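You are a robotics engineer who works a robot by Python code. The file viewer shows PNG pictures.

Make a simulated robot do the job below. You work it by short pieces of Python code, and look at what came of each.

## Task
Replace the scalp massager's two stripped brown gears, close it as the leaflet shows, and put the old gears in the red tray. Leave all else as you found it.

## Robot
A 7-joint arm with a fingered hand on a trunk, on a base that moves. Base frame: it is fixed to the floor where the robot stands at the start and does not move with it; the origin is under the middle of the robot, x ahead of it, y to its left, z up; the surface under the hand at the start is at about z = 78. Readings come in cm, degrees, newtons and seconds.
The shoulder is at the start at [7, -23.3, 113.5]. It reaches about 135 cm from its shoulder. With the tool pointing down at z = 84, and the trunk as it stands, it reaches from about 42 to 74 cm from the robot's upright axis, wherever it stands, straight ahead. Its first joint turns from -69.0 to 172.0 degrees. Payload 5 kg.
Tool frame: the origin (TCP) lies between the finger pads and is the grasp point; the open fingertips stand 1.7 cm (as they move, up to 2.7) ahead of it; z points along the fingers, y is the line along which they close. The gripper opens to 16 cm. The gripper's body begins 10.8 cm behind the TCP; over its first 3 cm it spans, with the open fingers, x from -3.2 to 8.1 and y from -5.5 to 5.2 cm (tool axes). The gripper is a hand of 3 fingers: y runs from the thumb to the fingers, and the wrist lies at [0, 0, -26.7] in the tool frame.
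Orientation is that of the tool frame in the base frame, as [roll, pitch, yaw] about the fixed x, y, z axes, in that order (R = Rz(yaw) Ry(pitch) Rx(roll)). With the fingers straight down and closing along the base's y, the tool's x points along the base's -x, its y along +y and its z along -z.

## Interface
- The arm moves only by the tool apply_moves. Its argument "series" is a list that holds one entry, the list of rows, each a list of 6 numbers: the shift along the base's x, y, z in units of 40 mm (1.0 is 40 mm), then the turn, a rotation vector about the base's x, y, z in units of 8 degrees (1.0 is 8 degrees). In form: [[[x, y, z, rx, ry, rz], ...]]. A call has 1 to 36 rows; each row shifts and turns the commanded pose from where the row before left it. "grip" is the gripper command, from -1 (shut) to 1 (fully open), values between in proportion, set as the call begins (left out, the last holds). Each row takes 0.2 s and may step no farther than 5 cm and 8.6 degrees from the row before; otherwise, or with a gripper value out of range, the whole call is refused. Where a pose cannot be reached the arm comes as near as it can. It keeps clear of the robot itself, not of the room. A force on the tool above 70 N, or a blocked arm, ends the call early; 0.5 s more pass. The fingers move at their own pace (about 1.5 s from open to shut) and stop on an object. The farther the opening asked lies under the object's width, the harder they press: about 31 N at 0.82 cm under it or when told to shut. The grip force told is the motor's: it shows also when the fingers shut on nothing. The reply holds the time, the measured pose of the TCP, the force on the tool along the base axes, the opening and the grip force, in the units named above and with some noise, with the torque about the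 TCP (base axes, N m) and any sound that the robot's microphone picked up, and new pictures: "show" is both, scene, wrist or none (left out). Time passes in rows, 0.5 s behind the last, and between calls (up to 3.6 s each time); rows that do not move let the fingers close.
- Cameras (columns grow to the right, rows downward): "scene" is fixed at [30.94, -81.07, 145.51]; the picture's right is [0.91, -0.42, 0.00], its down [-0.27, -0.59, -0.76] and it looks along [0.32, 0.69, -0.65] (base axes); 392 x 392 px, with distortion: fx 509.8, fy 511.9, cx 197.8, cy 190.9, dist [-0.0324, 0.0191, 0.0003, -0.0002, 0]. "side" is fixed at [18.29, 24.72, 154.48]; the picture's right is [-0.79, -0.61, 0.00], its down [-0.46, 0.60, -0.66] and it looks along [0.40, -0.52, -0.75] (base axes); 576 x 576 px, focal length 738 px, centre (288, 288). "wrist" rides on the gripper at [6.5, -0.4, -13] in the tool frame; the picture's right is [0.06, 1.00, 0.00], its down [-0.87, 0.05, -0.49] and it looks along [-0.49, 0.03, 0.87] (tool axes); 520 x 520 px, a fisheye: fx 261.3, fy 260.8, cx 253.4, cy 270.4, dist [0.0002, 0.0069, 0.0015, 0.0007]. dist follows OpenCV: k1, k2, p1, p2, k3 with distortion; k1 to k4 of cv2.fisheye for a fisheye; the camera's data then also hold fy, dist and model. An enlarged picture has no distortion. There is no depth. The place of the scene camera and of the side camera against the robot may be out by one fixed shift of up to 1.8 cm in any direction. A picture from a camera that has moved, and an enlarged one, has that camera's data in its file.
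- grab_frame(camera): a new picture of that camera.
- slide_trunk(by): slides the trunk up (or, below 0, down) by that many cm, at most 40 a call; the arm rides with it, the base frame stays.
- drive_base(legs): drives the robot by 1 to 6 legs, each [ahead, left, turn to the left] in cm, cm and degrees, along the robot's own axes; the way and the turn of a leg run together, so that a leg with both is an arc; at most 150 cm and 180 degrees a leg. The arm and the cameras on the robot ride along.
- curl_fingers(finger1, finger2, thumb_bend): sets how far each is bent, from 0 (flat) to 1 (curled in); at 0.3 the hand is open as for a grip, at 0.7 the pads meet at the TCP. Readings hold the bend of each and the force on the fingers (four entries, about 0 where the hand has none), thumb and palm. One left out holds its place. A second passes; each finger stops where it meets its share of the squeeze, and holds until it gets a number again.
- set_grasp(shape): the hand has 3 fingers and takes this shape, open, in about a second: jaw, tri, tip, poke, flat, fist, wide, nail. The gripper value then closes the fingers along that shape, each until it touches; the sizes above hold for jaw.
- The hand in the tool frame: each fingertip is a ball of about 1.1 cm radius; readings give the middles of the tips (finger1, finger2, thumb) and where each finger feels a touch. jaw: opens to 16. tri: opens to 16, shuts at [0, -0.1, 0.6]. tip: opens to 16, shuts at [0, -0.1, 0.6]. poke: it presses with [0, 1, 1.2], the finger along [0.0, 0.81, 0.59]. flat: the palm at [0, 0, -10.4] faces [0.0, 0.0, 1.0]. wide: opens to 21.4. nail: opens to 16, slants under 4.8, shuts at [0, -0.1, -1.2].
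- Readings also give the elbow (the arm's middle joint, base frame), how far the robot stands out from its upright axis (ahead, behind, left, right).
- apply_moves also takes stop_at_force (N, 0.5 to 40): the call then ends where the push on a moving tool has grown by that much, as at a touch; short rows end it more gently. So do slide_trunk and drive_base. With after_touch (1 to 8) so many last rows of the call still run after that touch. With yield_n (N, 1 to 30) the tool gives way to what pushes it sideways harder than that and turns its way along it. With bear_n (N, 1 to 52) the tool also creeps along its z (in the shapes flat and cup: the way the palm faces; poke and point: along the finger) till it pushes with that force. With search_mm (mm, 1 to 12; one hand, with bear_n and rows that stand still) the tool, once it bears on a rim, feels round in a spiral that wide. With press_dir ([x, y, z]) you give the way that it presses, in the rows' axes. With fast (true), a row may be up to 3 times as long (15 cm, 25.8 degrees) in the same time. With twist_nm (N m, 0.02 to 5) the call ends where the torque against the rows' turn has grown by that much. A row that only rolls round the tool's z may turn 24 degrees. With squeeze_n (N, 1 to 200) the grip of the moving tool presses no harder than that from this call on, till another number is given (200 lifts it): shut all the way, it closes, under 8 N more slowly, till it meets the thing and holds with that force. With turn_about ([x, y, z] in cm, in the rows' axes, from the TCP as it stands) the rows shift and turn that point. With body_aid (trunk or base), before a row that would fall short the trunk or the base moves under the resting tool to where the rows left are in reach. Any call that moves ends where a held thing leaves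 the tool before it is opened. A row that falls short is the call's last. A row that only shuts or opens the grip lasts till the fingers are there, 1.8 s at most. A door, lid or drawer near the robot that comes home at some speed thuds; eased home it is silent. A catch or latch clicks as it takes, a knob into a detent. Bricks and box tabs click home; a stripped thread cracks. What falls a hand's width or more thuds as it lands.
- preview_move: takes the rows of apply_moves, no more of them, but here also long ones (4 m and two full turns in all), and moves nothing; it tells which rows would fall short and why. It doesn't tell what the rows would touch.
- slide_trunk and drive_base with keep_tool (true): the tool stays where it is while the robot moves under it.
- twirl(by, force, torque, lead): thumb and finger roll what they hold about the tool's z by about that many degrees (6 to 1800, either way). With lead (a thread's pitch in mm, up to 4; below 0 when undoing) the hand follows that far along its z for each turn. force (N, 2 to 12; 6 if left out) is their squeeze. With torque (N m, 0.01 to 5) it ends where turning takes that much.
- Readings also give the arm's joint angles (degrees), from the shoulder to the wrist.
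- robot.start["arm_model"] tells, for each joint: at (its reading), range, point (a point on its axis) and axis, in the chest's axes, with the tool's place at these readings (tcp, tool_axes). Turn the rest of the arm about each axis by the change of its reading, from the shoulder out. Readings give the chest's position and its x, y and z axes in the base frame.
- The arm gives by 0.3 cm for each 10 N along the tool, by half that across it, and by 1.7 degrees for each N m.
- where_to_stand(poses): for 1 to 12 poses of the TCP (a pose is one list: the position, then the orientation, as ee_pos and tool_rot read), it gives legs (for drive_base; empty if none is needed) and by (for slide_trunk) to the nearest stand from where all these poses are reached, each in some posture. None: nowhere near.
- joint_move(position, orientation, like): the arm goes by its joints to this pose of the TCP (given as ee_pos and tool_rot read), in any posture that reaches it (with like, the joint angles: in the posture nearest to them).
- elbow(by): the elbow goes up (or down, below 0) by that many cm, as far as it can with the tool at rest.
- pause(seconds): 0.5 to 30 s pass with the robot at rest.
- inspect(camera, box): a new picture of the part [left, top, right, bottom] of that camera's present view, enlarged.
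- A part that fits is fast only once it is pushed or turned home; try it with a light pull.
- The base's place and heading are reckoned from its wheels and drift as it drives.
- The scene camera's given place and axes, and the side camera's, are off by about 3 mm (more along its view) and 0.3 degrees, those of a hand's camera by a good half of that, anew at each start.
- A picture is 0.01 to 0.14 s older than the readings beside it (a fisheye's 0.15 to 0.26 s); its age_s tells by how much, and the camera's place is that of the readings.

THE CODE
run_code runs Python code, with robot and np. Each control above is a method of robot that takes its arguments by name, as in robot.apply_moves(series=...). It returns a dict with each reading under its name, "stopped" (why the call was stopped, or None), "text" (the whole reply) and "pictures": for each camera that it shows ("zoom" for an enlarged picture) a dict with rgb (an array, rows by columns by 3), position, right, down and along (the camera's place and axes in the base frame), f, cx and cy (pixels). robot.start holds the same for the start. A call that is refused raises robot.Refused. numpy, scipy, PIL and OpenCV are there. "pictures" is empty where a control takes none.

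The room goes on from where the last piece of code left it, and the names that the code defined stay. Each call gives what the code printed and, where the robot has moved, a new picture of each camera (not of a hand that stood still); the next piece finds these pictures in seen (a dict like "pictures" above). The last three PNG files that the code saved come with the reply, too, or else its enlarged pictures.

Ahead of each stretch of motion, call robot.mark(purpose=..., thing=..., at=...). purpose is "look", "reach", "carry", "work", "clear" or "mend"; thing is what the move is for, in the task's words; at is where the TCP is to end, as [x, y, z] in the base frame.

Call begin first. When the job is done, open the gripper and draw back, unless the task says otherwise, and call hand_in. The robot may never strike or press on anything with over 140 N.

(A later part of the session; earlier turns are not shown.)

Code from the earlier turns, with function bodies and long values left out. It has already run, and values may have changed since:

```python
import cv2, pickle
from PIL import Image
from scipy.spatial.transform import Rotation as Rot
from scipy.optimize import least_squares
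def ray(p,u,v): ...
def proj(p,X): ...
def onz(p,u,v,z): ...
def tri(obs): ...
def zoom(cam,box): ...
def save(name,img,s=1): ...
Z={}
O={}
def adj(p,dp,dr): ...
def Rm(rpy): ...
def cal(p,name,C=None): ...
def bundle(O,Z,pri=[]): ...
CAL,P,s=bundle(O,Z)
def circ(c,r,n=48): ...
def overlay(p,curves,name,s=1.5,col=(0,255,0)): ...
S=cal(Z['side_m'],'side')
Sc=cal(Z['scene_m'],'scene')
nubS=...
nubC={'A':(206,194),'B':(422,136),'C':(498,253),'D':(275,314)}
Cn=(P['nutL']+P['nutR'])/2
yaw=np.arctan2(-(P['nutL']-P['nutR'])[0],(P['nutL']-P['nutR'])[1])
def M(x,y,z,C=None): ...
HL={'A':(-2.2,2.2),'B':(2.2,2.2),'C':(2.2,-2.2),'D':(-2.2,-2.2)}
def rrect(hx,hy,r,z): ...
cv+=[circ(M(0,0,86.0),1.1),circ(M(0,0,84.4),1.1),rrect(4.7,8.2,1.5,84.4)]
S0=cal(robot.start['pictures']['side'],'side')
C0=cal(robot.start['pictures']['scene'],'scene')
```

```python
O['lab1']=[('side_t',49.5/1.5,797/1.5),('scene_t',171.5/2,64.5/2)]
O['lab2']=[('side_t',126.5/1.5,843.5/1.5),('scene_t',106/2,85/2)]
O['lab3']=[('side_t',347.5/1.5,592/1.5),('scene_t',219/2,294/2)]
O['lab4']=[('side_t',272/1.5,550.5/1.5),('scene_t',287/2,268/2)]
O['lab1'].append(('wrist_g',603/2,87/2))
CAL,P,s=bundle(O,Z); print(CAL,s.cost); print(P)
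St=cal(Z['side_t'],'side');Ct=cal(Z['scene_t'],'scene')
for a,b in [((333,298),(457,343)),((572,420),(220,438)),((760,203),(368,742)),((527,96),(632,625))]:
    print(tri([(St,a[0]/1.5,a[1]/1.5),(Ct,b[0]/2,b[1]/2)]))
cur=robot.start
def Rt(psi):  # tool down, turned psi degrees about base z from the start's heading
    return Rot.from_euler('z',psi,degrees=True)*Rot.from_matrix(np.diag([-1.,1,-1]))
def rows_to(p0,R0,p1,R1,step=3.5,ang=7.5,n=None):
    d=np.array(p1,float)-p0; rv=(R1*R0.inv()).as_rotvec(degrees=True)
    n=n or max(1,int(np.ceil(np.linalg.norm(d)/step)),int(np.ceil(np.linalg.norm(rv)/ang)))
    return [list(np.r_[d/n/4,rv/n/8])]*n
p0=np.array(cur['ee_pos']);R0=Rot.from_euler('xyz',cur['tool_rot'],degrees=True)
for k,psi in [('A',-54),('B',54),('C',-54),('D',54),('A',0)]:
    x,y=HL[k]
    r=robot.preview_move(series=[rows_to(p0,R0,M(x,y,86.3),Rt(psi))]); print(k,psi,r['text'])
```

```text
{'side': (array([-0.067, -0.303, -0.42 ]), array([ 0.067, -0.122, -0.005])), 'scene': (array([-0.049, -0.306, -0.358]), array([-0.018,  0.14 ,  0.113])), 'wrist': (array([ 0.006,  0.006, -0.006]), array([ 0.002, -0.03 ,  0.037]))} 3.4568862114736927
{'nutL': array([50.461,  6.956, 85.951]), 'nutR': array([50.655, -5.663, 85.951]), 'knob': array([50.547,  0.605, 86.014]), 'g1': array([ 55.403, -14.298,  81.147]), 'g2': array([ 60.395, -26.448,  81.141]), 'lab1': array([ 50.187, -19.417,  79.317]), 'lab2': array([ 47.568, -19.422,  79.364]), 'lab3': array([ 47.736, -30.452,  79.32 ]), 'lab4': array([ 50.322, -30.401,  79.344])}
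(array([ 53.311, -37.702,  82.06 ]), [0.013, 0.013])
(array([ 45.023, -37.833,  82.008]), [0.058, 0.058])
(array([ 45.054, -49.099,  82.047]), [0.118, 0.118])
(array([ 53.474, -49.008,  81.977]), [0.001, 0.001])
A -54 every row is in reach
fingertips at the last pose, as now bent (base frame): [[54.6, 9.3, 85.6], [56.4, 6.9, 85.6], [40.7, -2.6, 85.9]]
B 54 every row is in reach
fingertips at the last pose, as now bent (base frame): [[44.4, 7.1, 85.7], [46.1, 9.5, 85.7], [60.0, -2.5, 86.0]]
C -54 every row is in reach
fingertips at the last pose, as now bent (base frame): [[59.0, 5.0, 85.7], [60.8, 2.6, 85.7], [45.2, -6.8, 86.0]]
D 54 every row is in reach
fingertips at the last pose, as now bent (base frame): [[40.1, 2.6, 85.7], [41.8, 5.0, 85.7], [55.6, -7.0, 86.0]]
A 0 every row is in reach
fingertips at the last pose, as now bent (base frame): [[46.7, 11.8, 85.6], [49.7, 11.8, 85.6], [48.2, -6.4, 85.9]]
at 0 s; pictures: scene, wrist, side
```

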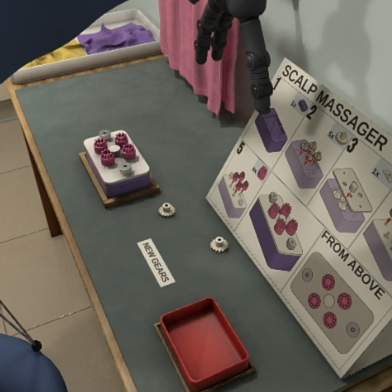

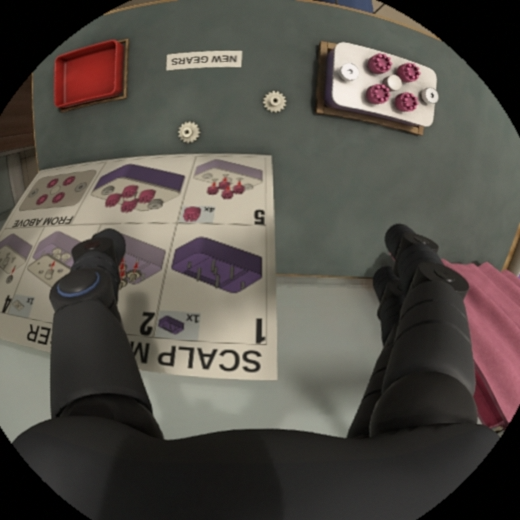

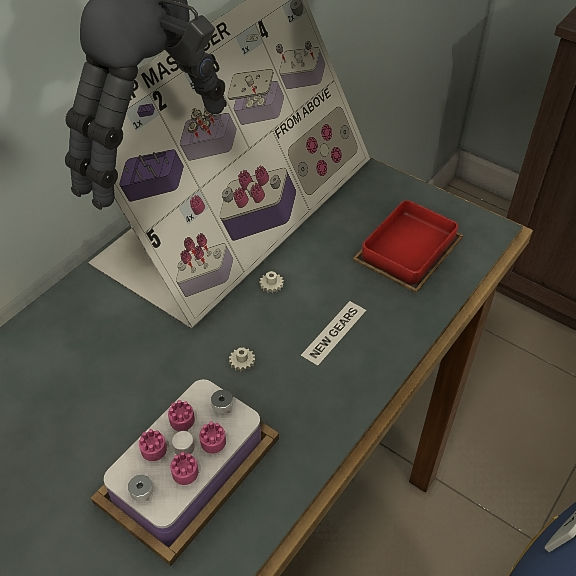

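```python
LOG=[]
def upd(r):
    global cur
    if 'ee_pos' in r: cur=r
    LOG.append({k:v for k,v in r.items() if k!='pictures'}); return r
def brief(r):
    print('t',r.get('t'),'pos',r['ee_pos'],'rot',r['tool_rot'],'F',r['ft_force'],'T',r['ft_torque'],'w',r['gripper_width'],'ff',r['finger_force'],'stop',r['stopped'])
    print('   tips',r['fingertips'],'ffs',r['finger forces'],'J',r['joint angles'])
    known=('t:','ee_pos','tool_rot','ft_force','ft_torque','gripper_width','finger_force','shape','bend','finger forces','fingertips','joint angles','elbow','trunk travel','robot x','stands out','chest')
    for l in r['text'].split('\n'):
        if l.strip() and not l.startswith(known): print('   >>',l)
cmdp=np.array(cur['ee_pos'],float); cmdR=Rot.from_euler('xyz',cur['tool_rot'],degrees=True)
def G(w): return float(np.clip(w/8-1,-1,1))
r=robot.mark(purpose='reach',thing='massage head',at=list(M(*HL['A'],86.3)))
r=upd(robot.set_grasp(shape='tip')); print(r['text'])
tgt=M(*HL['A'],93.0)
rows=rows_to(cmdp,cmdR,tgt,Rt(-54+0.9),step=3,ang=6)
r=upd(robot.apply_moves(series=[rows],grip=G(3.8))); print(r['text']); print(tgt)
```

```text
t: 0.9
ee_pos: [67.43, -16.6, 106.02]
tool_rot: [179.9, -0.1, -179.9]
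ft_force: [-0.2, -0.4, 0.1]
ft_torque: [0.01, -0.01, -0.01]
gripper_width: 16.03
finger_force: 0.0
shape: tip
bend: [0.3, 0.3, 0.3]
finger forces: [0.0, 0.0, 0.1, 0.0, 0.0, 0.0]
fingertips: [[1.57, 9.01, 0.72], [-1.49, 8.98, 0.63], [0.08, -9.27, 0.51]]
joint angles: [129.9, 35.9, -108.7, 112.2, -83.7, 31.4, 72.8]
elbow: [44.43, -53.35, 143.14]
trunk travel left (down, up): [-52.5, 41.5]
robot x, y, heading: [-0.05, 0.41, -0.3]
stands out: [73.5, 28.0, 28.0, 62.8]
chest position: [0.54, -0.39, 113.45]
chest axes: [[1.0, 0.0, -0.0041], [0.0, 1.0, 0.0037], [0.0041, -0.0037, 1.0]]
t: 4.3
ee_pos: [48.14, 3.05, 93.01]
tool_rot: [-179.8, 0.1, 127.0]
ft_force: [0.3, -0.2, -0.1]
ft_torque: [0.0, -0.01, -0.01]
gripper_width: 3.9
finger_force: 0.1
shape: tip
bend: [0.61, 0.61, 0.6]
finger forces: [0.0, 0.0, 0.0, 0.1, 0.0, 0.2]
fingertips: [[1.47, 2.88, 0.67], [-1.53, 2.84, 0.63], [-0.05, -3.05, 0.51]]
joint angles: [124.5, 18.0, -103.6, 133.3, -65.6, 22.1, 169.1]
elbow: [52.52, -37.2, 143.84]
joints allow a turn about the tool's z of: [0.0, -340.0]
trunk travel left (down, up): [-52.5, 41.5]
robot x, y, heading: [-0.05, 0.41, -0.3]
stands out: [62.4, 28.0, 28.0, 46.6]
chest position: [0.45, -0.31, 113.27]
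chest axes: [[1.0, 0.0001, -0.0039], [-0.0001, 1.0, 0.0023], [0.0039, -0.0023, 1.0]]
[48.33   2.806 93.   ]
at 4 s; pictures: scene, wrist, side
```

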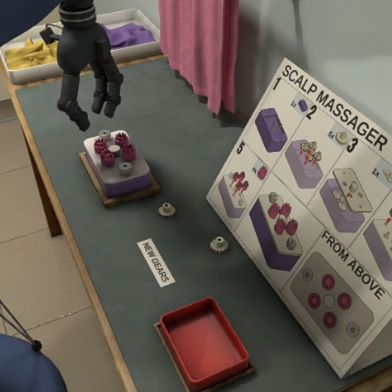

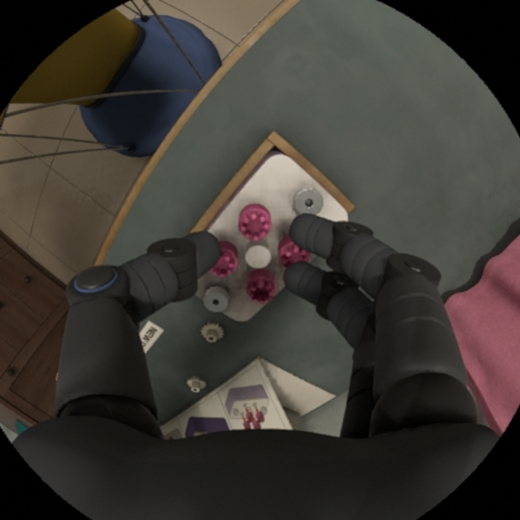

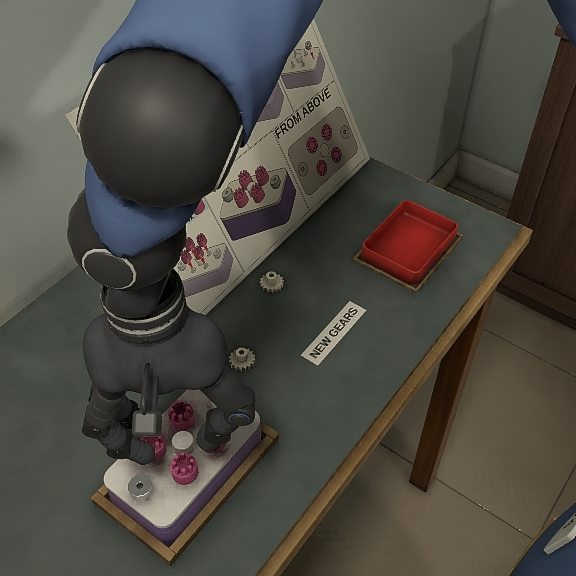

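```python
Z['wrist_1']=zoom('wrist',[190,175,330,315]); Z['scene_h1']=zoom('scene',[40,45,140,145]); Z['side_h1']=zoom('side',[75,345,265,535])
save('a.png',Z['wrist_1']['rgb'],2);save('b.png',Z['scene_h1']['rgb'],2.5);save('c.png',Z['side_h1']['rgb'],1.7)
Z['wrist_1full']=seen['wrist']; H1=cur
```

```text
at 4 s; pictures: a.png, b.png, c.png
```

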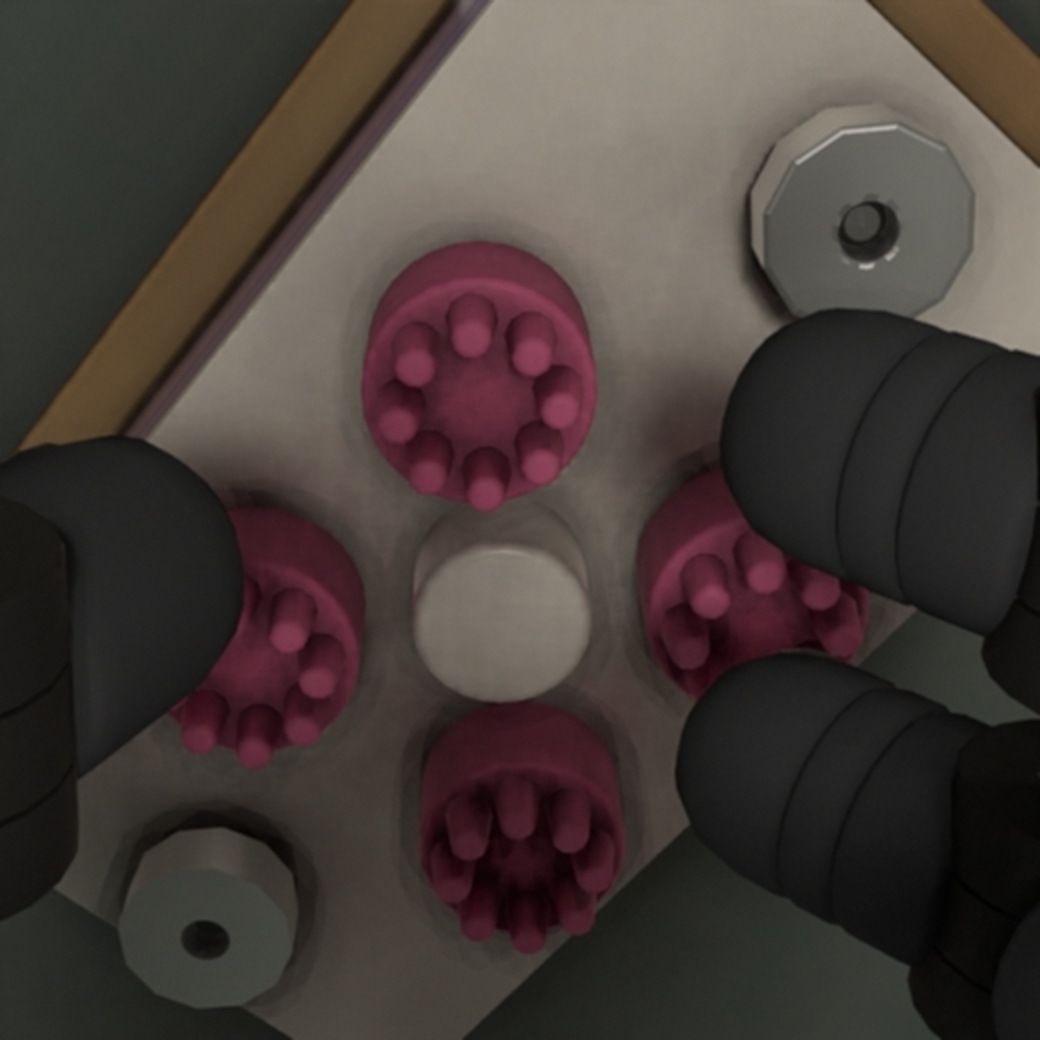

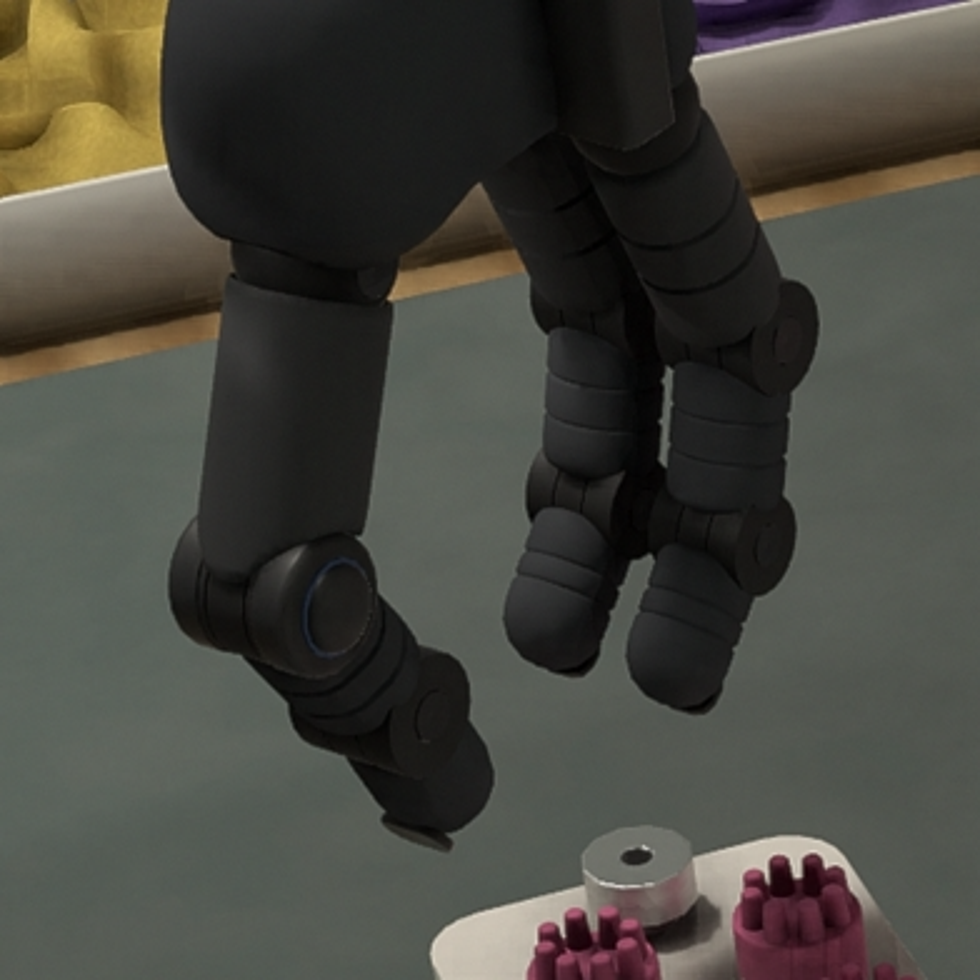

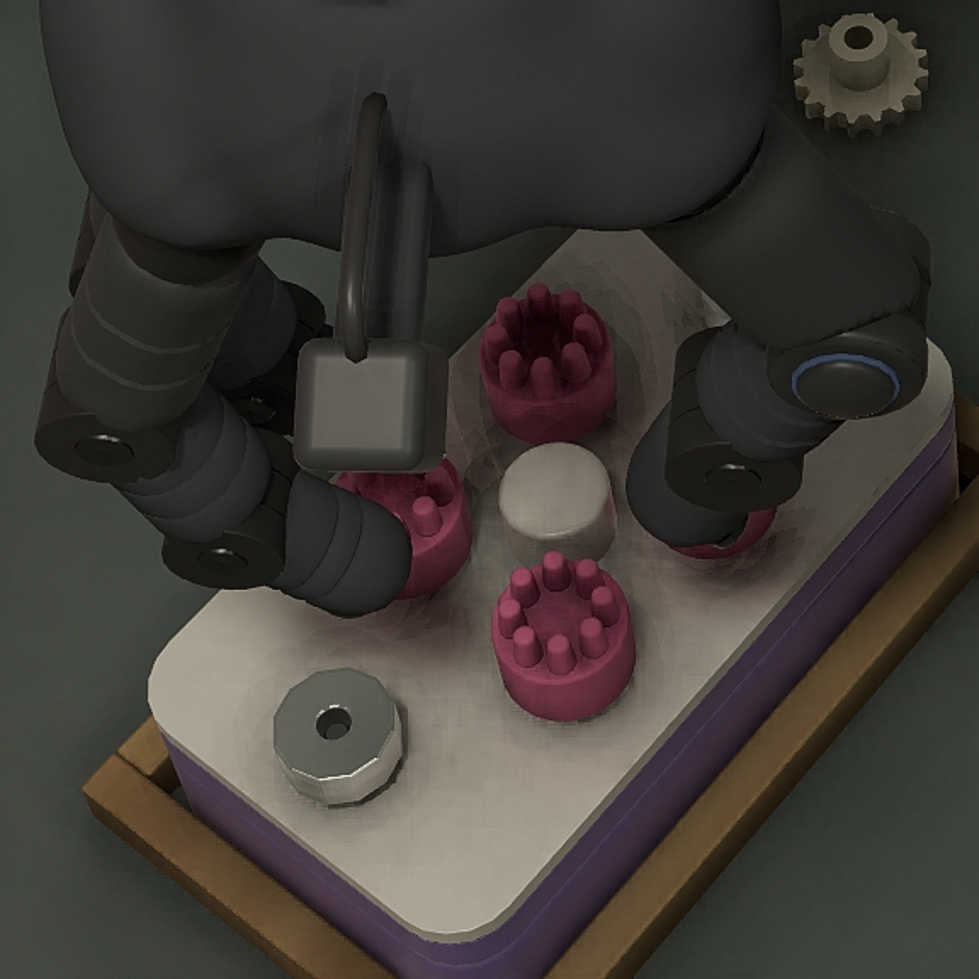

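```python
O['nutL'].append(('wrist_1',868/2,231/2));O['nutR'].append(('wrist_1',205/2,940/2));O['knob'].append(('wrist_1',502/2,625/2))
for k in nubS: O['h'+k]=[('side_m',*(np.mean(nubS[k],0)/1.5)),('scene_m',nubC[k][0]/2,nubC[k][1]/2)]
O['hA'].append(('wrist_1',478.1/2,416/2))
O['g1'].append(('wrist_1full',211.8,334.8));O['g2'].append(('wrist_1full',195.5,386))
O['g1'].pop();O['g2'].pop()
CAL,P,s=bundle(O,Z); print(CAL,s.cost); 
for k in P: print(k,P[k],tri([(cal(Z[a],a.split('_')[0]),u,v) for a,u,v in O[k]])[1])
Rh=Rm(H1['tool_rot']); ph=np.array(H1['ee_pos'])
Sh=cal(Z['side_h1'],'side');Ch=cal(Z['scene_h1'],'scene')
def onx(p,u,v,x):
    o,d=ray(p,u,v); o=Rh.T@(o-ph); d=Rh.T@d; return o+d*(x-o[0])/d[0]
for n,a,b in [('thPIP',(846,386),(335,608)),('thDIP',(733,480),(430,718)),('fPIP',(101,448),(787,346)),('fDIP',(222,563),(767,549))]:
    f=lambda h:(onx(Sh,a[0]/1.7,a[1]/1.7,h[0])-onx(Ch,b[0]/2.5,b[1]/2.5,-h[0]))[1:]
    h=least_squares(f,[1.5]); print(n,h.x,h.fun,onx(Sh,a[0]/1.7,a[1]/1.7,h.x[0]))
def sphere(p,c,r):
    d=np.array(c)-p['position']; L=np.linalg.norm(d); d/=L
    a=np.cross(d,[0.3,0.1,1]);a/=np.linalg.norm(a);b=np.cross(d,a);t=np.linspace(0,2*np.pi,49)
    return c-d*r*r/L+r*np.sqrt(1-r*r/L/L)*(np.outer(np.cos(t),a)+np.outer(np.sin(t),b))
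tips=[ph+Rh@np.array(t) for t in H1['fingertips']]
for p,n,sc in [(cal(Z['wrist_1'],'wrist'),'a.png',2),(Ch,'b.png',2.5),(Sh,'c.png',1.7)]:
    overlay(p,[sphere(p,t,1.1) for t in tips],n,sc)
```

```text
{'side': (array([-0.076, -0.357, -0.407]), array([ 0.063, -0.116,  0.   ])), 'scene': (array([-0.066, -0.266, -0.363]), array([-0.043,  0.119,  0.123])), 'wrist': (array([-0.019, -0.015, -0.018]), array([ 0.016, -0.051,  0.028]))} 5.1643133670679315
nutL [50.439  6.899 85.967] [0.016, 0.01, 0.005, 0.015]
nutR [50.633 -5.714 85.976] [0.013, 0.036, 0.027, 0.01]
knob [50.527  0.556 86.03 ] [0.01, 0.024, 0.035, 0.029]
g1 [ 55.377 -14.342  81.18 ] [0.005, 0.005, 0.008]
g2 [ 60.366 -26.482  81.183] [0.004, 0.006, 0.008]
lab1 [ 50.165 -19.459  79.353] [0.012, 0.019, 0.019]
lab2 [ 47.548 -19.465  79.398] [0.003, 0.003]
lab3 [ 47.716 -30.488  79.363] [0.006, 0.006]
lab4 [ 50.3   -30.436  79.386] [0.009, 0.009]
hA [48.311  2.747 87.142] [0.002, 0.019, 0.019]
hB [52.709  2.804 87.194] [0.008, 0.008]
hC [52.77  -1.581 87.197] [0.008, 0.008]
hD [48.363 -1.654 87.185] [0.01, 0.01]
thPIP [1.507] [0.394 0.42 ] [ 1.507 -6.373 -5.279]
thDIP [1.285] [0.413 0.409] [ 1.285 -4.172 -1.716]
fPIP [2.627] [0.395 0.338] [ 2.627  6.064 -5.012]
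fDIP [2.684] [0.473 0.39 ] [ 2.684  4.711 -1.185]
at 4 s; pictures: a.png, b.png, c.png
```

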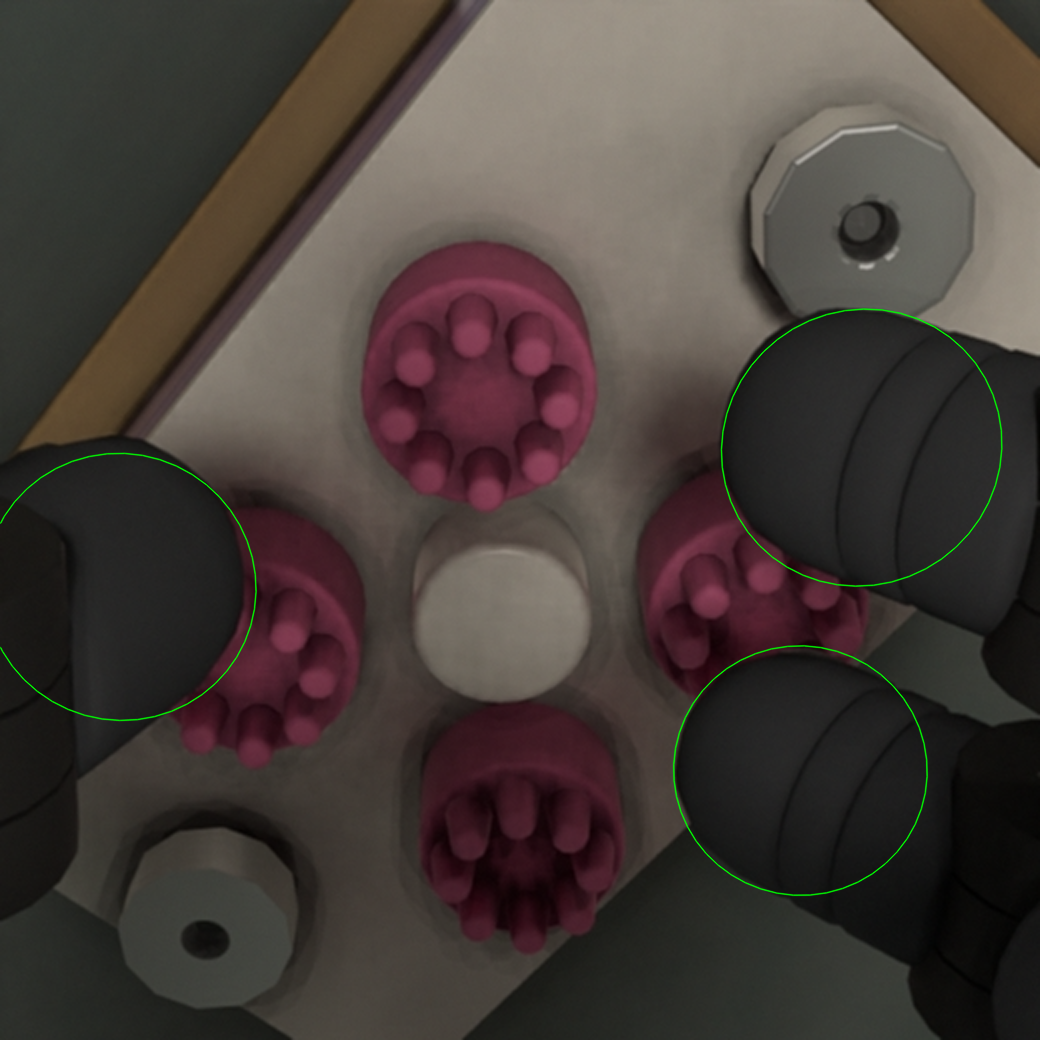

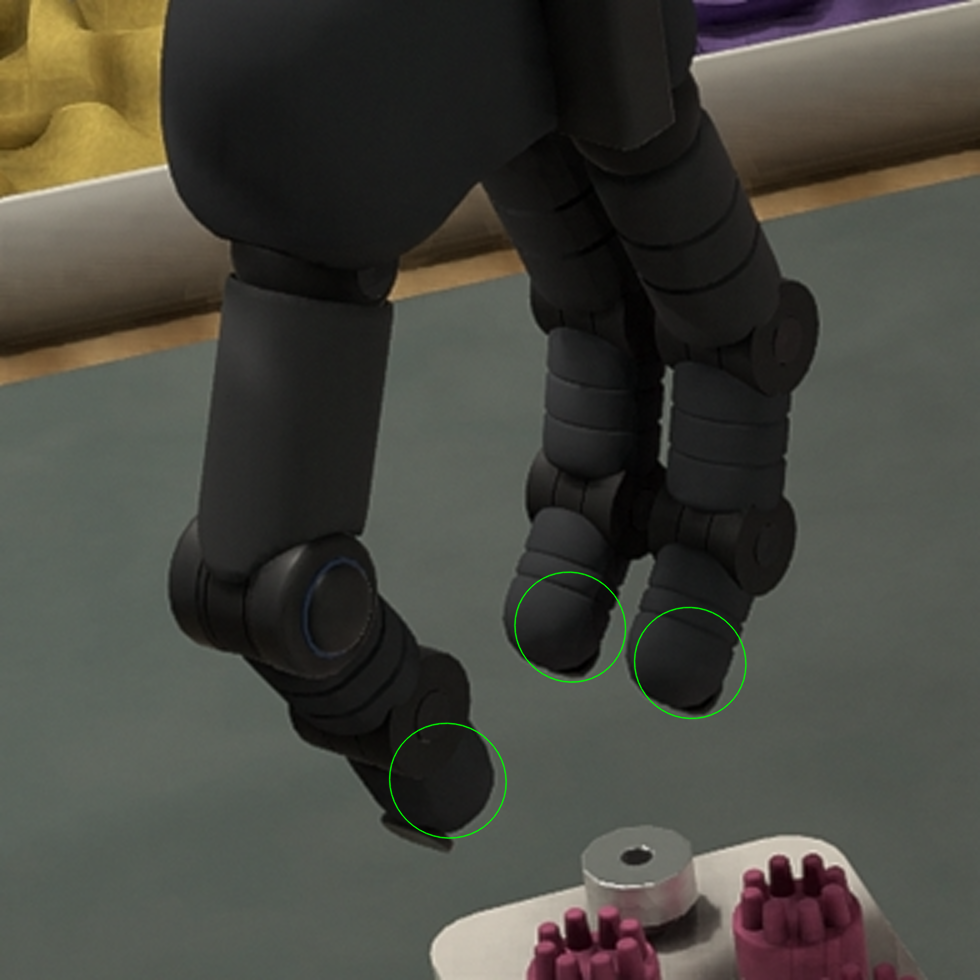

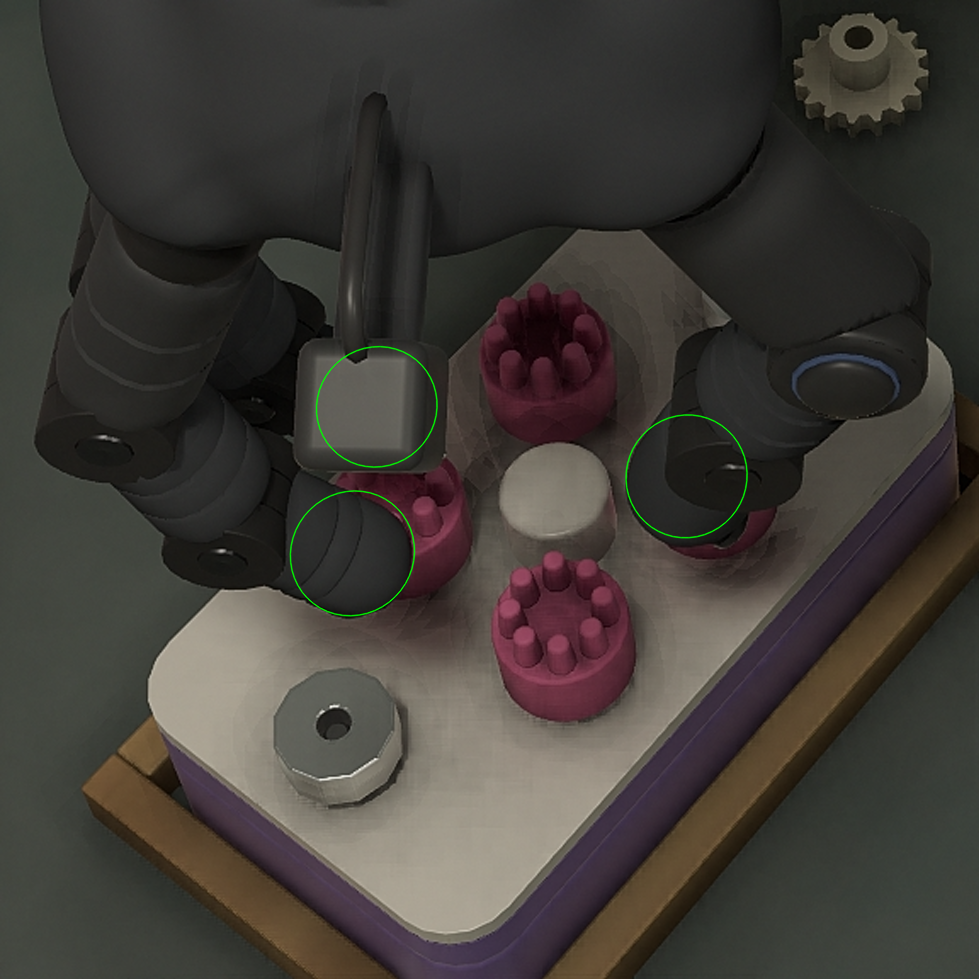

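```python
for i in range(3):
    r=robot.grab_frame(camera='wrist'); p=r['pictures']['wrist']; print(r.keys(), r['text']); print(p['position'],p['along'],p['right'])
print(Z['wrist_1']['position'],Z['wrist_1']['along'],Z['wrist_1full']['position'], ph+Rh@np.array([6.5,-0.4,-13]))
p=robot.start['pictures']['wrist'];R0=Rm(robot.start['tool_rot'])
print(R0.T@(p['position']-robot.start['ee_pos']),R0.T@p['right'],R0.T@p['down'],R0.T@p['along'])
p=Z['wrist_1'];print(Rh.T@(p['position']-ph),Rh.T@p['right'],Rh.T@p['down'],Rh.T@p['along'])
```

```text
dict_keys(['stopped', 'text', 'taken', 'pictures']) taken
[ 43.79   7.92 106.04] [ 0.318 -0.374 -0.871] [ 0.759  0.651 -0.002]
dict_keys(['stopped', 'text', 'taken', 'pictures']) taken
[ 43.79   7.92 106.04] [ 0.318 -0.374 -0.871] [ 0.759  0.651 -0.002]
dict_keys(['stopped', 'text', 'taken', 'pictures']) taken
[ 43.79   7.92 106.04] [ 0.318 -0.374 -0.871] [ 0.759  0.651 -0.002]
[ 43.79   7.92 106.04] [ 0.318 -0.374 -0.871] [ 43.79   7.92 106.04] [ 43.931   8.046 106.   ]
[  6.624  -0.396 -13.069] [0.061 0.998 0.   ] [-0.868  0.053 -0.493] [-0.492  0.03   0.87 ]
[  6.484  -0.589 -13.039] [ 0.063  0.998 -0.002] [-0.87   0.054 -0.49 ] [-0.489  0.032  0.872]
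at 4 s; pictures: none, as the robot has not moved
```

```python
r=upd(robot.pause(seconds=0.5)); brief(r); print(r['chest position'],r['chest axes'],r['robot x, y, heading'])
p=robot.grab_frame(camera='wrist')['pictures']['wrist']; print(p['position'])
R_=Rm(r['tool_rot']);print(R_.T@(p['position']-r['ee_pos']))
```

```text
t 4.8 pos [48.14, 3.04, 93.0] rot [-179.8, 0.1, 127.0] F [0.4, 0.9, 0.3] T [0.0, 0.01, 0.01] w 3.9 ff 0.1 stop None
   tips [[1.47, 2.88, 0.67], [-1.53, 2.84, 0.63], [-0.05, -3.05, 0.51]] ffs [0.0, 0.0, 0.0, 0.1, 0.0, 0.1] J [124.5, 18.0, -103.6, 133.3, -65.6, 22.1, 169.1]
   >> mean force: [0.34, -0.24, -0.01]
[0.45, -0.32, 113.27] [[1.0, 0.0, -0.0039], [0.0, 1.0, 0.0023], [0.0039, -0.0023, 1.0]] [-0.05, 0.41, -0.3]
[ 43.79   7.92 106.04]
[  6.492  -0.583 -13.049]
at 5 s; pictures: scene, wrist, side
```

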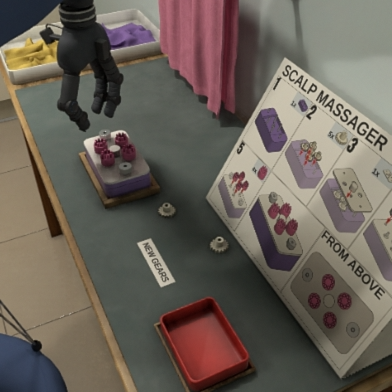

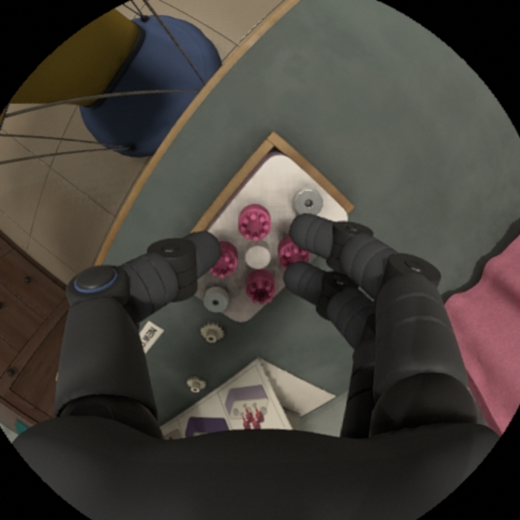

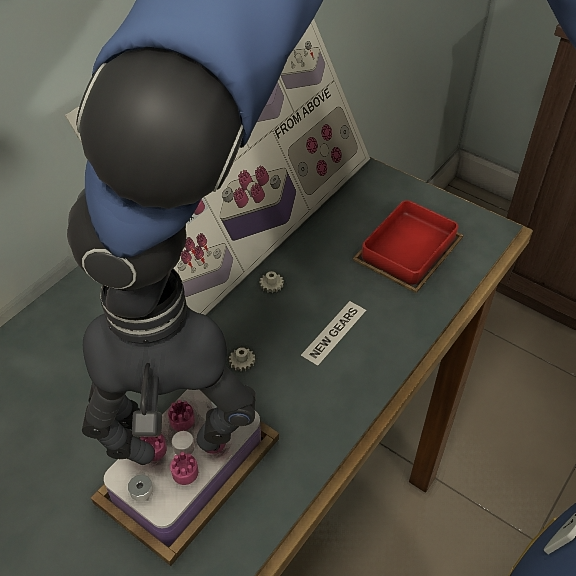

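```python
Cn=(P['nutL']+P['nutR'])/2; print(Cn)
def dcyl(Q,c,r,z0,z1):
    dr=np.maximum(np.hypot(Q[:,0]-c[0],Q[:,1]-c[1])-r,0); dz=np.maximum(np.maximum(Q[:,2]-z1,z0-Q[:,2]),0); return np.hypot(dr,dz)
def links(x,y,thumb):
    # axis points (tool x, tool y, height above the ball's middle) and radii
    s=-1 if thumb else 1
    k=[(0,0),(1.15,2.2),(3.3,5.7)] if thumb else [(0,0),(2.05,1.7),(3.4,5.5)]
    pts=[];rad=[]
    for i in range(2):
        for t in np.linspace(0,1,7):
            pts.append((x,y+s*(k[i][0]*(1-t)+k[i+1][0]*t),k[i][1]*(1-t)+k[i+1][1]*t)); rad.append(1.1+0.1*min(1,i+t))
    return np.array(pts),np.array(rad)
def clear(c,rr,psi,dx,zb,obst,ex=0.25):
    R=Rt(psi).as_matrix(); ex_,ey=R[:2,0],R[:2,1]; L=rr+1.1
    yf=max(np.sqrt(L*L-(1.5-dx)**2),np.sqrt(L*L-(1.5+dx)**2)); out=[]
    for x,th in((1.5,0),(-1.5,0),(0,1)):
        yc=np.sqrt(L*L-(x-dx)**2); m=9
        for y in ([-yc,-yc-ex] if th else [yc,yf+ex]):
            q,rad=links(x-dx,y,th); Q=np.c_[np.array(c)+np.outer(q[:,0],ex_)+np.outer(q[:,1],ey),zb+q[:,2]+(0.14 if th else 0)]
            m=min(m,min((dcyl(Q,*o)-rad).min() for o in obst))
        out.append(m)
    return np.array(out)
def obs_for(present,nuts=True):
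    ob=[((0,0),1.1,84.4,86.0)]+([((0,y),1.2,84.4,85.97) for y in(-6.31,6.31)] if nuts else [])
    for k,c in HL.items():
        ob+= [(c,1.4,84.8,86.4),(c,1.25,86.4,87.2)] if k in present else [(c,0.3,84.4,86.2)]
    return ob
def best(k,present,zb=86.05,dxs=(0,),show=True):
    ob=[o for o in obs_for(present) if tuple(o[0])!=HL[k]]
    for dx in dxs:
        ps=np.arange(-70,290,2.);v=np.array([clear(HL[k],1.4,p,dx,zb,ob).min() for p in ps])
        pk=[(ps[i],round(v[i],2)) for i in range(len(ps)) if v[i]>=v[i-1] and v[i]>v[(i+1)%len(ps)] and v[i]>-0.15]
        print(k,present,dx,[(float(a),float(b)) for a,b in pk])
best('C','ABD',dxs=(-.5,-.35,-.2,0,.2,.35,.5))
for k,pr in[('D','AB'),('B','AD'),('B','A'),('A','B'),('A','D'),('D','A'),('A',''),('B',''),('D','')]: best(k,pr,dxs=(-.25,0,.25))
```

```text
[50.536  0.592 85.971]
C ABD -0.5 [(146.0, -0.07)]
C ABD -0.35 [(148.0, -0.03)]
C ABD -0.2 [(150.0, 0.01)]
C ABD 0 []
C ABD 0.2 [(-60.0, 0.01)]
C ABD 0.35 [(-60.0, 0.16)]
C ABD 0.5 [(-64.0, 0.13)]
D AB -0.25 [(74.0, 0.56)]
D AB 0 [(74.0, 0.34), (212.0, -0.04)]
D AB 0.25 [(78.0, 0.15), (212.0, -0.01)]
B AD -0.25 [(238.0, 0.17)]
B AD 0 [(26.0, -0.04), (234.0, 0.15)]
B AD 0.25 [(30.0, -0.03), (228.0, 0.12)]
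B A -0.25 [(238.0, 0.17)]
B A 0 [(26.0, -0.04), (234.0, 0.15)]
B A 0.25 [(30.0, -0.03), (228.0, 0.12)]
A B -0.25 [(-30.0, -0.03), (132.0, 0.12)]
A B 0 [(-26.0, -0.04), (126.0, 0.15)]
A B 0.25 [(122.0, 0.17)]
A D -0.25 [(-32.0, -0.01), (102.0, 0.15)]
A D 0 [(-32.0, -0.04), (106.0, 0.34)]
A D 0.25 [(106.0, 0.56)]
D A -0.25 [(74.0, 0.56)]
D A 0 [(74.0, 0.34), (212.0, -0.04)]
D A 0.25 [(78.0, 0.15), (212.0, -0.01)]
A  -0.25 [(-32.0, -0.01), (118.0, 0.67)]
A  0 [(-28.0, 0.1), (114.0, 0.71)]
A  0.25 [(-26.0, -0.01), (110.0, 0.67)]
B  -0.25 [(26.0, -0.01), (250.0, 0.67)]
B  0 [(28.0, 0.1), (246.0, 0.71)]
B  0.25 [(32.0, -0.01), (242.0, 0.67)]
D  -0.25 [(70.0, 0.67), (206.0, -0.01)]
D  0 [(66.0, 0.71), (208.0, 0.1)]
D  0.25 [(62.0, 0.67), (212.0, -0.01)]
at 5 s; pictures: none, as the robot has not moved
```

```python
YAW=np.degrees(yaw)
def pose():
    return np.array(cur['ee_pos'],float),Rot.from_euler('xyz',cur['tool_rot'],degrees=True)
PSI=[-53.1]
def psi_now():
    a=cur['tool_rot'][2]-180; return a+360*np.round((PSI[0]-a)/360)
def path(wps,psi=None,step=3.0,ang=7.5,rnd=0.0,span=(0,1),ease=True):
    """rows through waypoints (corners rounded by rnd cm), turning to psi over the part 'span' of the way"""
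    p0,R0=pose(); pts=[p0]+[np.array(w,float) for w in wps]; D=[pts[0]]
    for i in range(1,len(pts)-1):
        a,b,c=pts[i-1],pts[i],pts[i+1]; l1=np.linalg.norm(b-a);l2=np.linalg.norm(c-b); q=min(rnd,l1/2,l2/2)
        A=b+(a-b)/l1*q;B=b+(c-b)/l2*q
        D+=[(1-t)**2*A+2*t*(1-t)*b+t*t*B for t in np.linspace(0,1,9)]
    D=np.array(D+[pts[-1]]); s=np.r_[0,np.cumsum(np.linalg.norm(np.diff(D,axis=0),axis=1)+1e-9)]; L=s[-1]
    ps0=psi_now(); psi=ps0 if psi is None else psi
    u=np.linspace(0,1,2001); fr=np.clip((u-span[0])/(span[1]-span[0]),0,1)
    v=np.full(2000,step)
    if ease: v=np.minimum(step,0.5+0.9*np.sqrt(np.maximum(np.minimum(u[1:]*1.5,1-u[:-1]),0)*L*2))
    dt=np.maximum(L*np.diff(u)/v,abs(psi-ps0)*np.diff(fr)/ang); T=np.r_[0,np.cumsum(dt)]
    n=max(1,int(np.ceil(T[-1]))); uu=np.interp(np.linspace(0,T[-1],n+1),T,u); ff=np.interp(uu,u,fr)
    Q=np.stack([np.interp(uu*L,s,D[:,k]) for k in range(3)],1)
    tilt=(R0*Rt(ps0).inv()).as_rotvec()
    Rs=[Rot.from_rotvec(tilt*(1-a))*Rt(ps0+(psi-ps0)*f) for a,f in zip(uu,ff)]
    return [[float(x) for x in np.r_[(Q[i+1]-Q[i])/4,(Rs[i+1]*Rs[i].inv()).as_rotvec(degrees=True)/8]] for i in range(n)],psi
def go(wps,psi=None,w=None,step=3.0,ang=7.5,rnd=0.0,span=(0,1),ease=True,hold=0,quiet=False,**kw):
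    rows,psi=path(wps,psi,step,ang,rnd,span,ease); rows+=[[0]*6]*hold
    if w is not None: kw['grip']=G(w)
    while rows:
        k=len(rows) if len(rows)<=36 else min(36,len(rows)//2+1)
        r=upd(robot.apply_moves(series=[rows[:k]],**kw)); rows=rows[k:]; kw.pop('grip',None)
        if r['stopped']: break
    PSI[0]=psi
    if not quiet: brief(r); print('   err',np.array(r['ee_pos'])-wps[-1],round(psi_now()-psi,2))
    return r
def tcp_for(c,psi,dx,dy,z):
    R=Rt(psi).as_matrix(); q=np.array([c[0],c[1],z])-R@np.array([dx,dy,0]); return q
psiC=-60+YAW; tC=tcp_for(M(*HL['C'],0),psiC,0.35,0.03,86.62)
rows,_=path([tC+[0,0,3],tC],psiC,span=(0,0.6)); print(robot.preview_move(series=[rows])['text'])
robot.mark(purpose='reach',thing='massage head',at=list(tC))
r=go([tC+[0,0,3]],psiC,w=3.1)
```

```text
every row is in reach
fingertips at the last pose, as now bent (base frame): [[54.7, 0.7, 86.1], [56.2, -1.8, 86.1], [50.3, -3.6, 86.2]]
t 6.0 pos [52.94, -2.03, 89.56] rot [179.9, -0.1, 120.5] F [1.1, -0.2, 0.1] T [-0.02, -0.02, 0.0] w 3.13 ff 0.1 stop None
   tips [[1.52, 2.62, 0.58], [-1.51, 2.58, 0.58], [0.02, -2.68, 0.5]] ffs [0.1, 0.1, 0.1, 0.0, 0.1, 0.1] J [121.4, 23.5, -108.3, 131.5, -67.3, 18.0, 166.5]
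   >> joints allow a turn about the tool's z of: [0.0, -340.0]
   err [ 0.016 -0.141 -0.06 ] -0.39
at 6 s; pictures: scene, wrist, side
```

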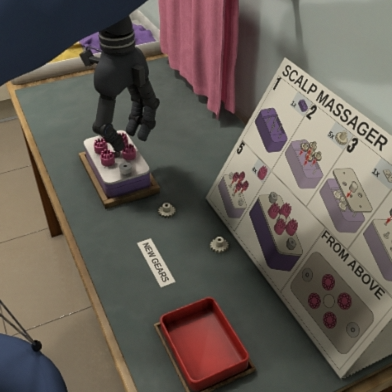

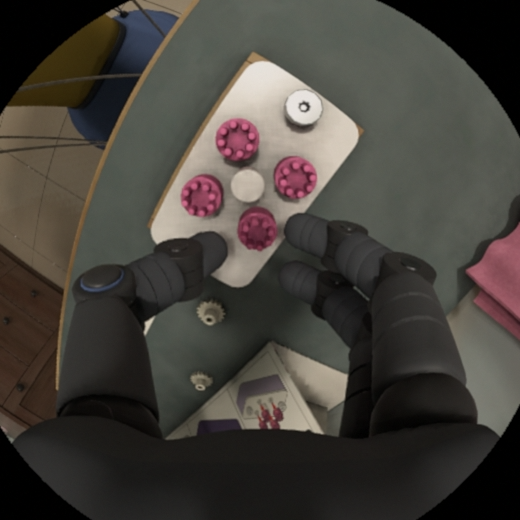

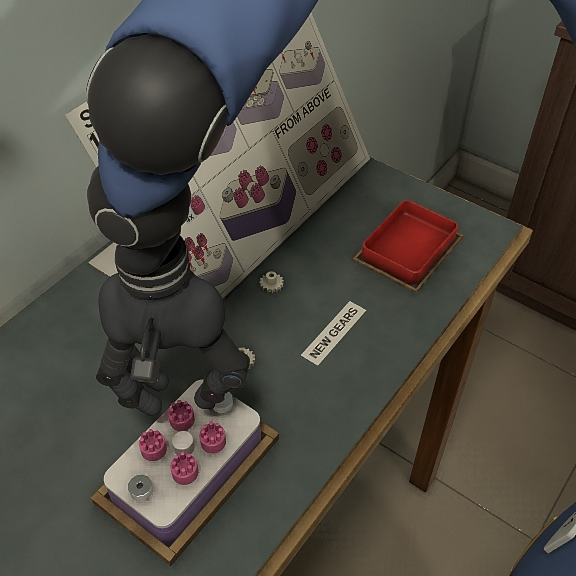

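```python
MC=np.array([6.49,-0.56,-13.05])
def wz(box=(190,150,330,290)):
    p=zoom('wrist',box); p0,R0=pose(); p=cal(p,'wrist'); p['given']=R0.inv().apply(p['position']-p0)
    p['position']=p0+R0.apply(MC); p['ee']=p0;p['R']=R0;p['tips']=np.array(cur['fingertips']); return p
def tipc(p): return [sphere(p,p['ee']+p['R'].apply(t),1.1) for t in p['tips']]
p=wz((170,110,340,300)); Z['w2']=p; print(p['given'])
cv=tipc(p)+[circ(M(*HL[k],86.42),1.4) for k in HL]+[circ(M(0,0,86.03),1.1)]+[M(*HL[k],87.19)[None] for k in HL]
overlay(p,cv,'a.png',2)
```

```text
[  6.574  -0.561 -13.098]
at 6 s; pictures: a.png
```

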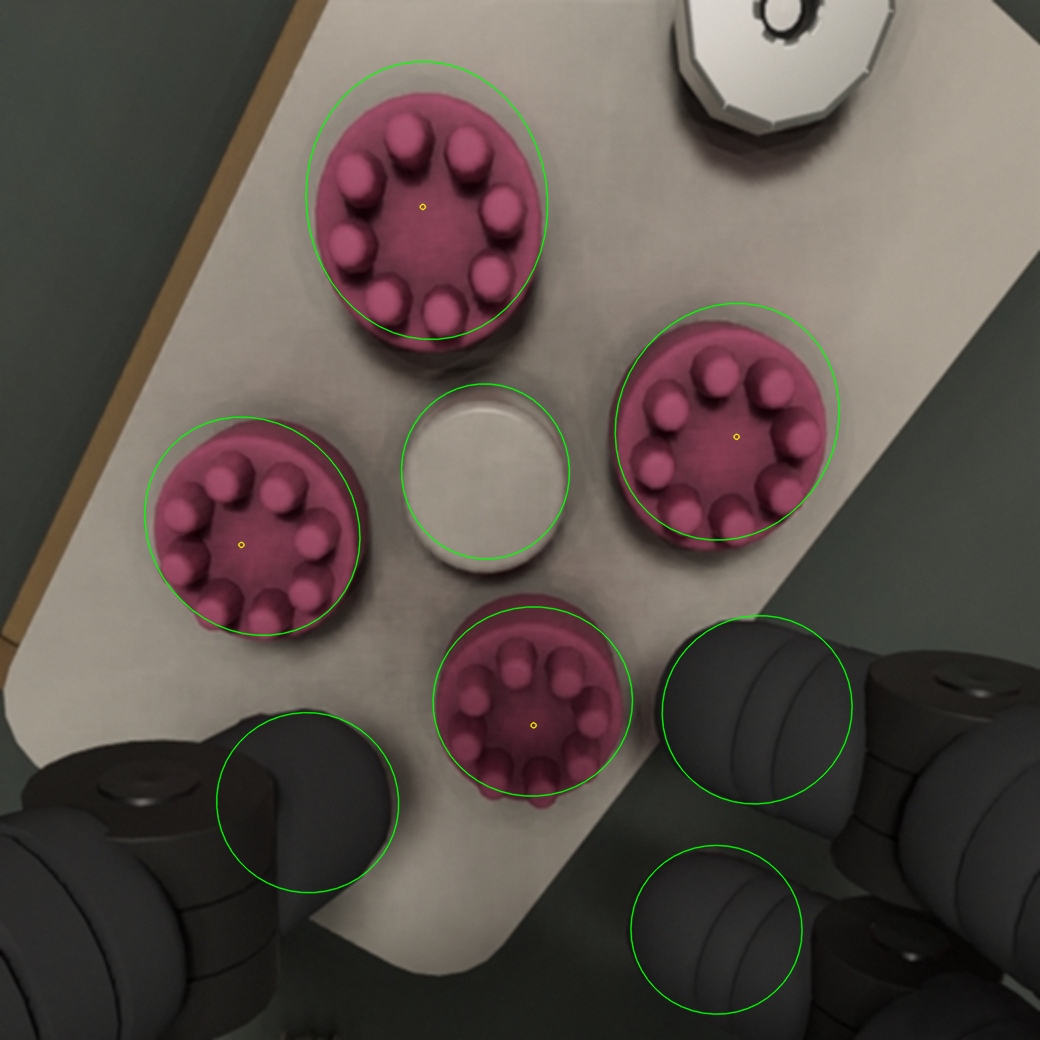

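```python
print(p['age_s'])
r=upd(robot.pause(seconds=0.5)); brief(r)
p=wz((170,110,340,300)); Z['w2']=p; print(p['given'],p['age_s'])
cv=tipc(p)+[circ(M(*HL[k],86.42),1.4) for k in HL]+[circ(M(0,0,86.03),1.1)]+[M(*HL[k],87.19)[None] for k in HL]
overlay(p,cv,'a.png',2)
q=cal(zoom('scene',[80,90,170,180]),'scene');overlay(q,tipc(p),'b.png',2.5)
q=cal(zoom('side',[100,340,260,500]),'side');overlay(q,tipc(p),'c.png',1.7)
```

```text
0.204
t 6.5 pos [52.93, -2.04, 89.57] rot [179.9, 0.0, 120.5] F [-0.6, 0.6, -0.5] T [-0.01, 0.02, 0.01] w 3.14 ff 0.0 stop None
   tips [[1.52, 2.62, 0.58], [-1.51, 2.58, 0.58], [0.02, -2.68, 0.5]] ffs [0.0, 0.1, 0.0, 0.0, 0.1, 0.0] J [121.5, 23.5, -108.3, 131.6, -67.3, 17.9, 166.5]
   >> mean force: [0.13, -0.27, 0.29]
[  6.578  -0.569 -13.089] 0.215
at 6 s; pictures: scene, wrist, side, a.png, b.png, c.png
```

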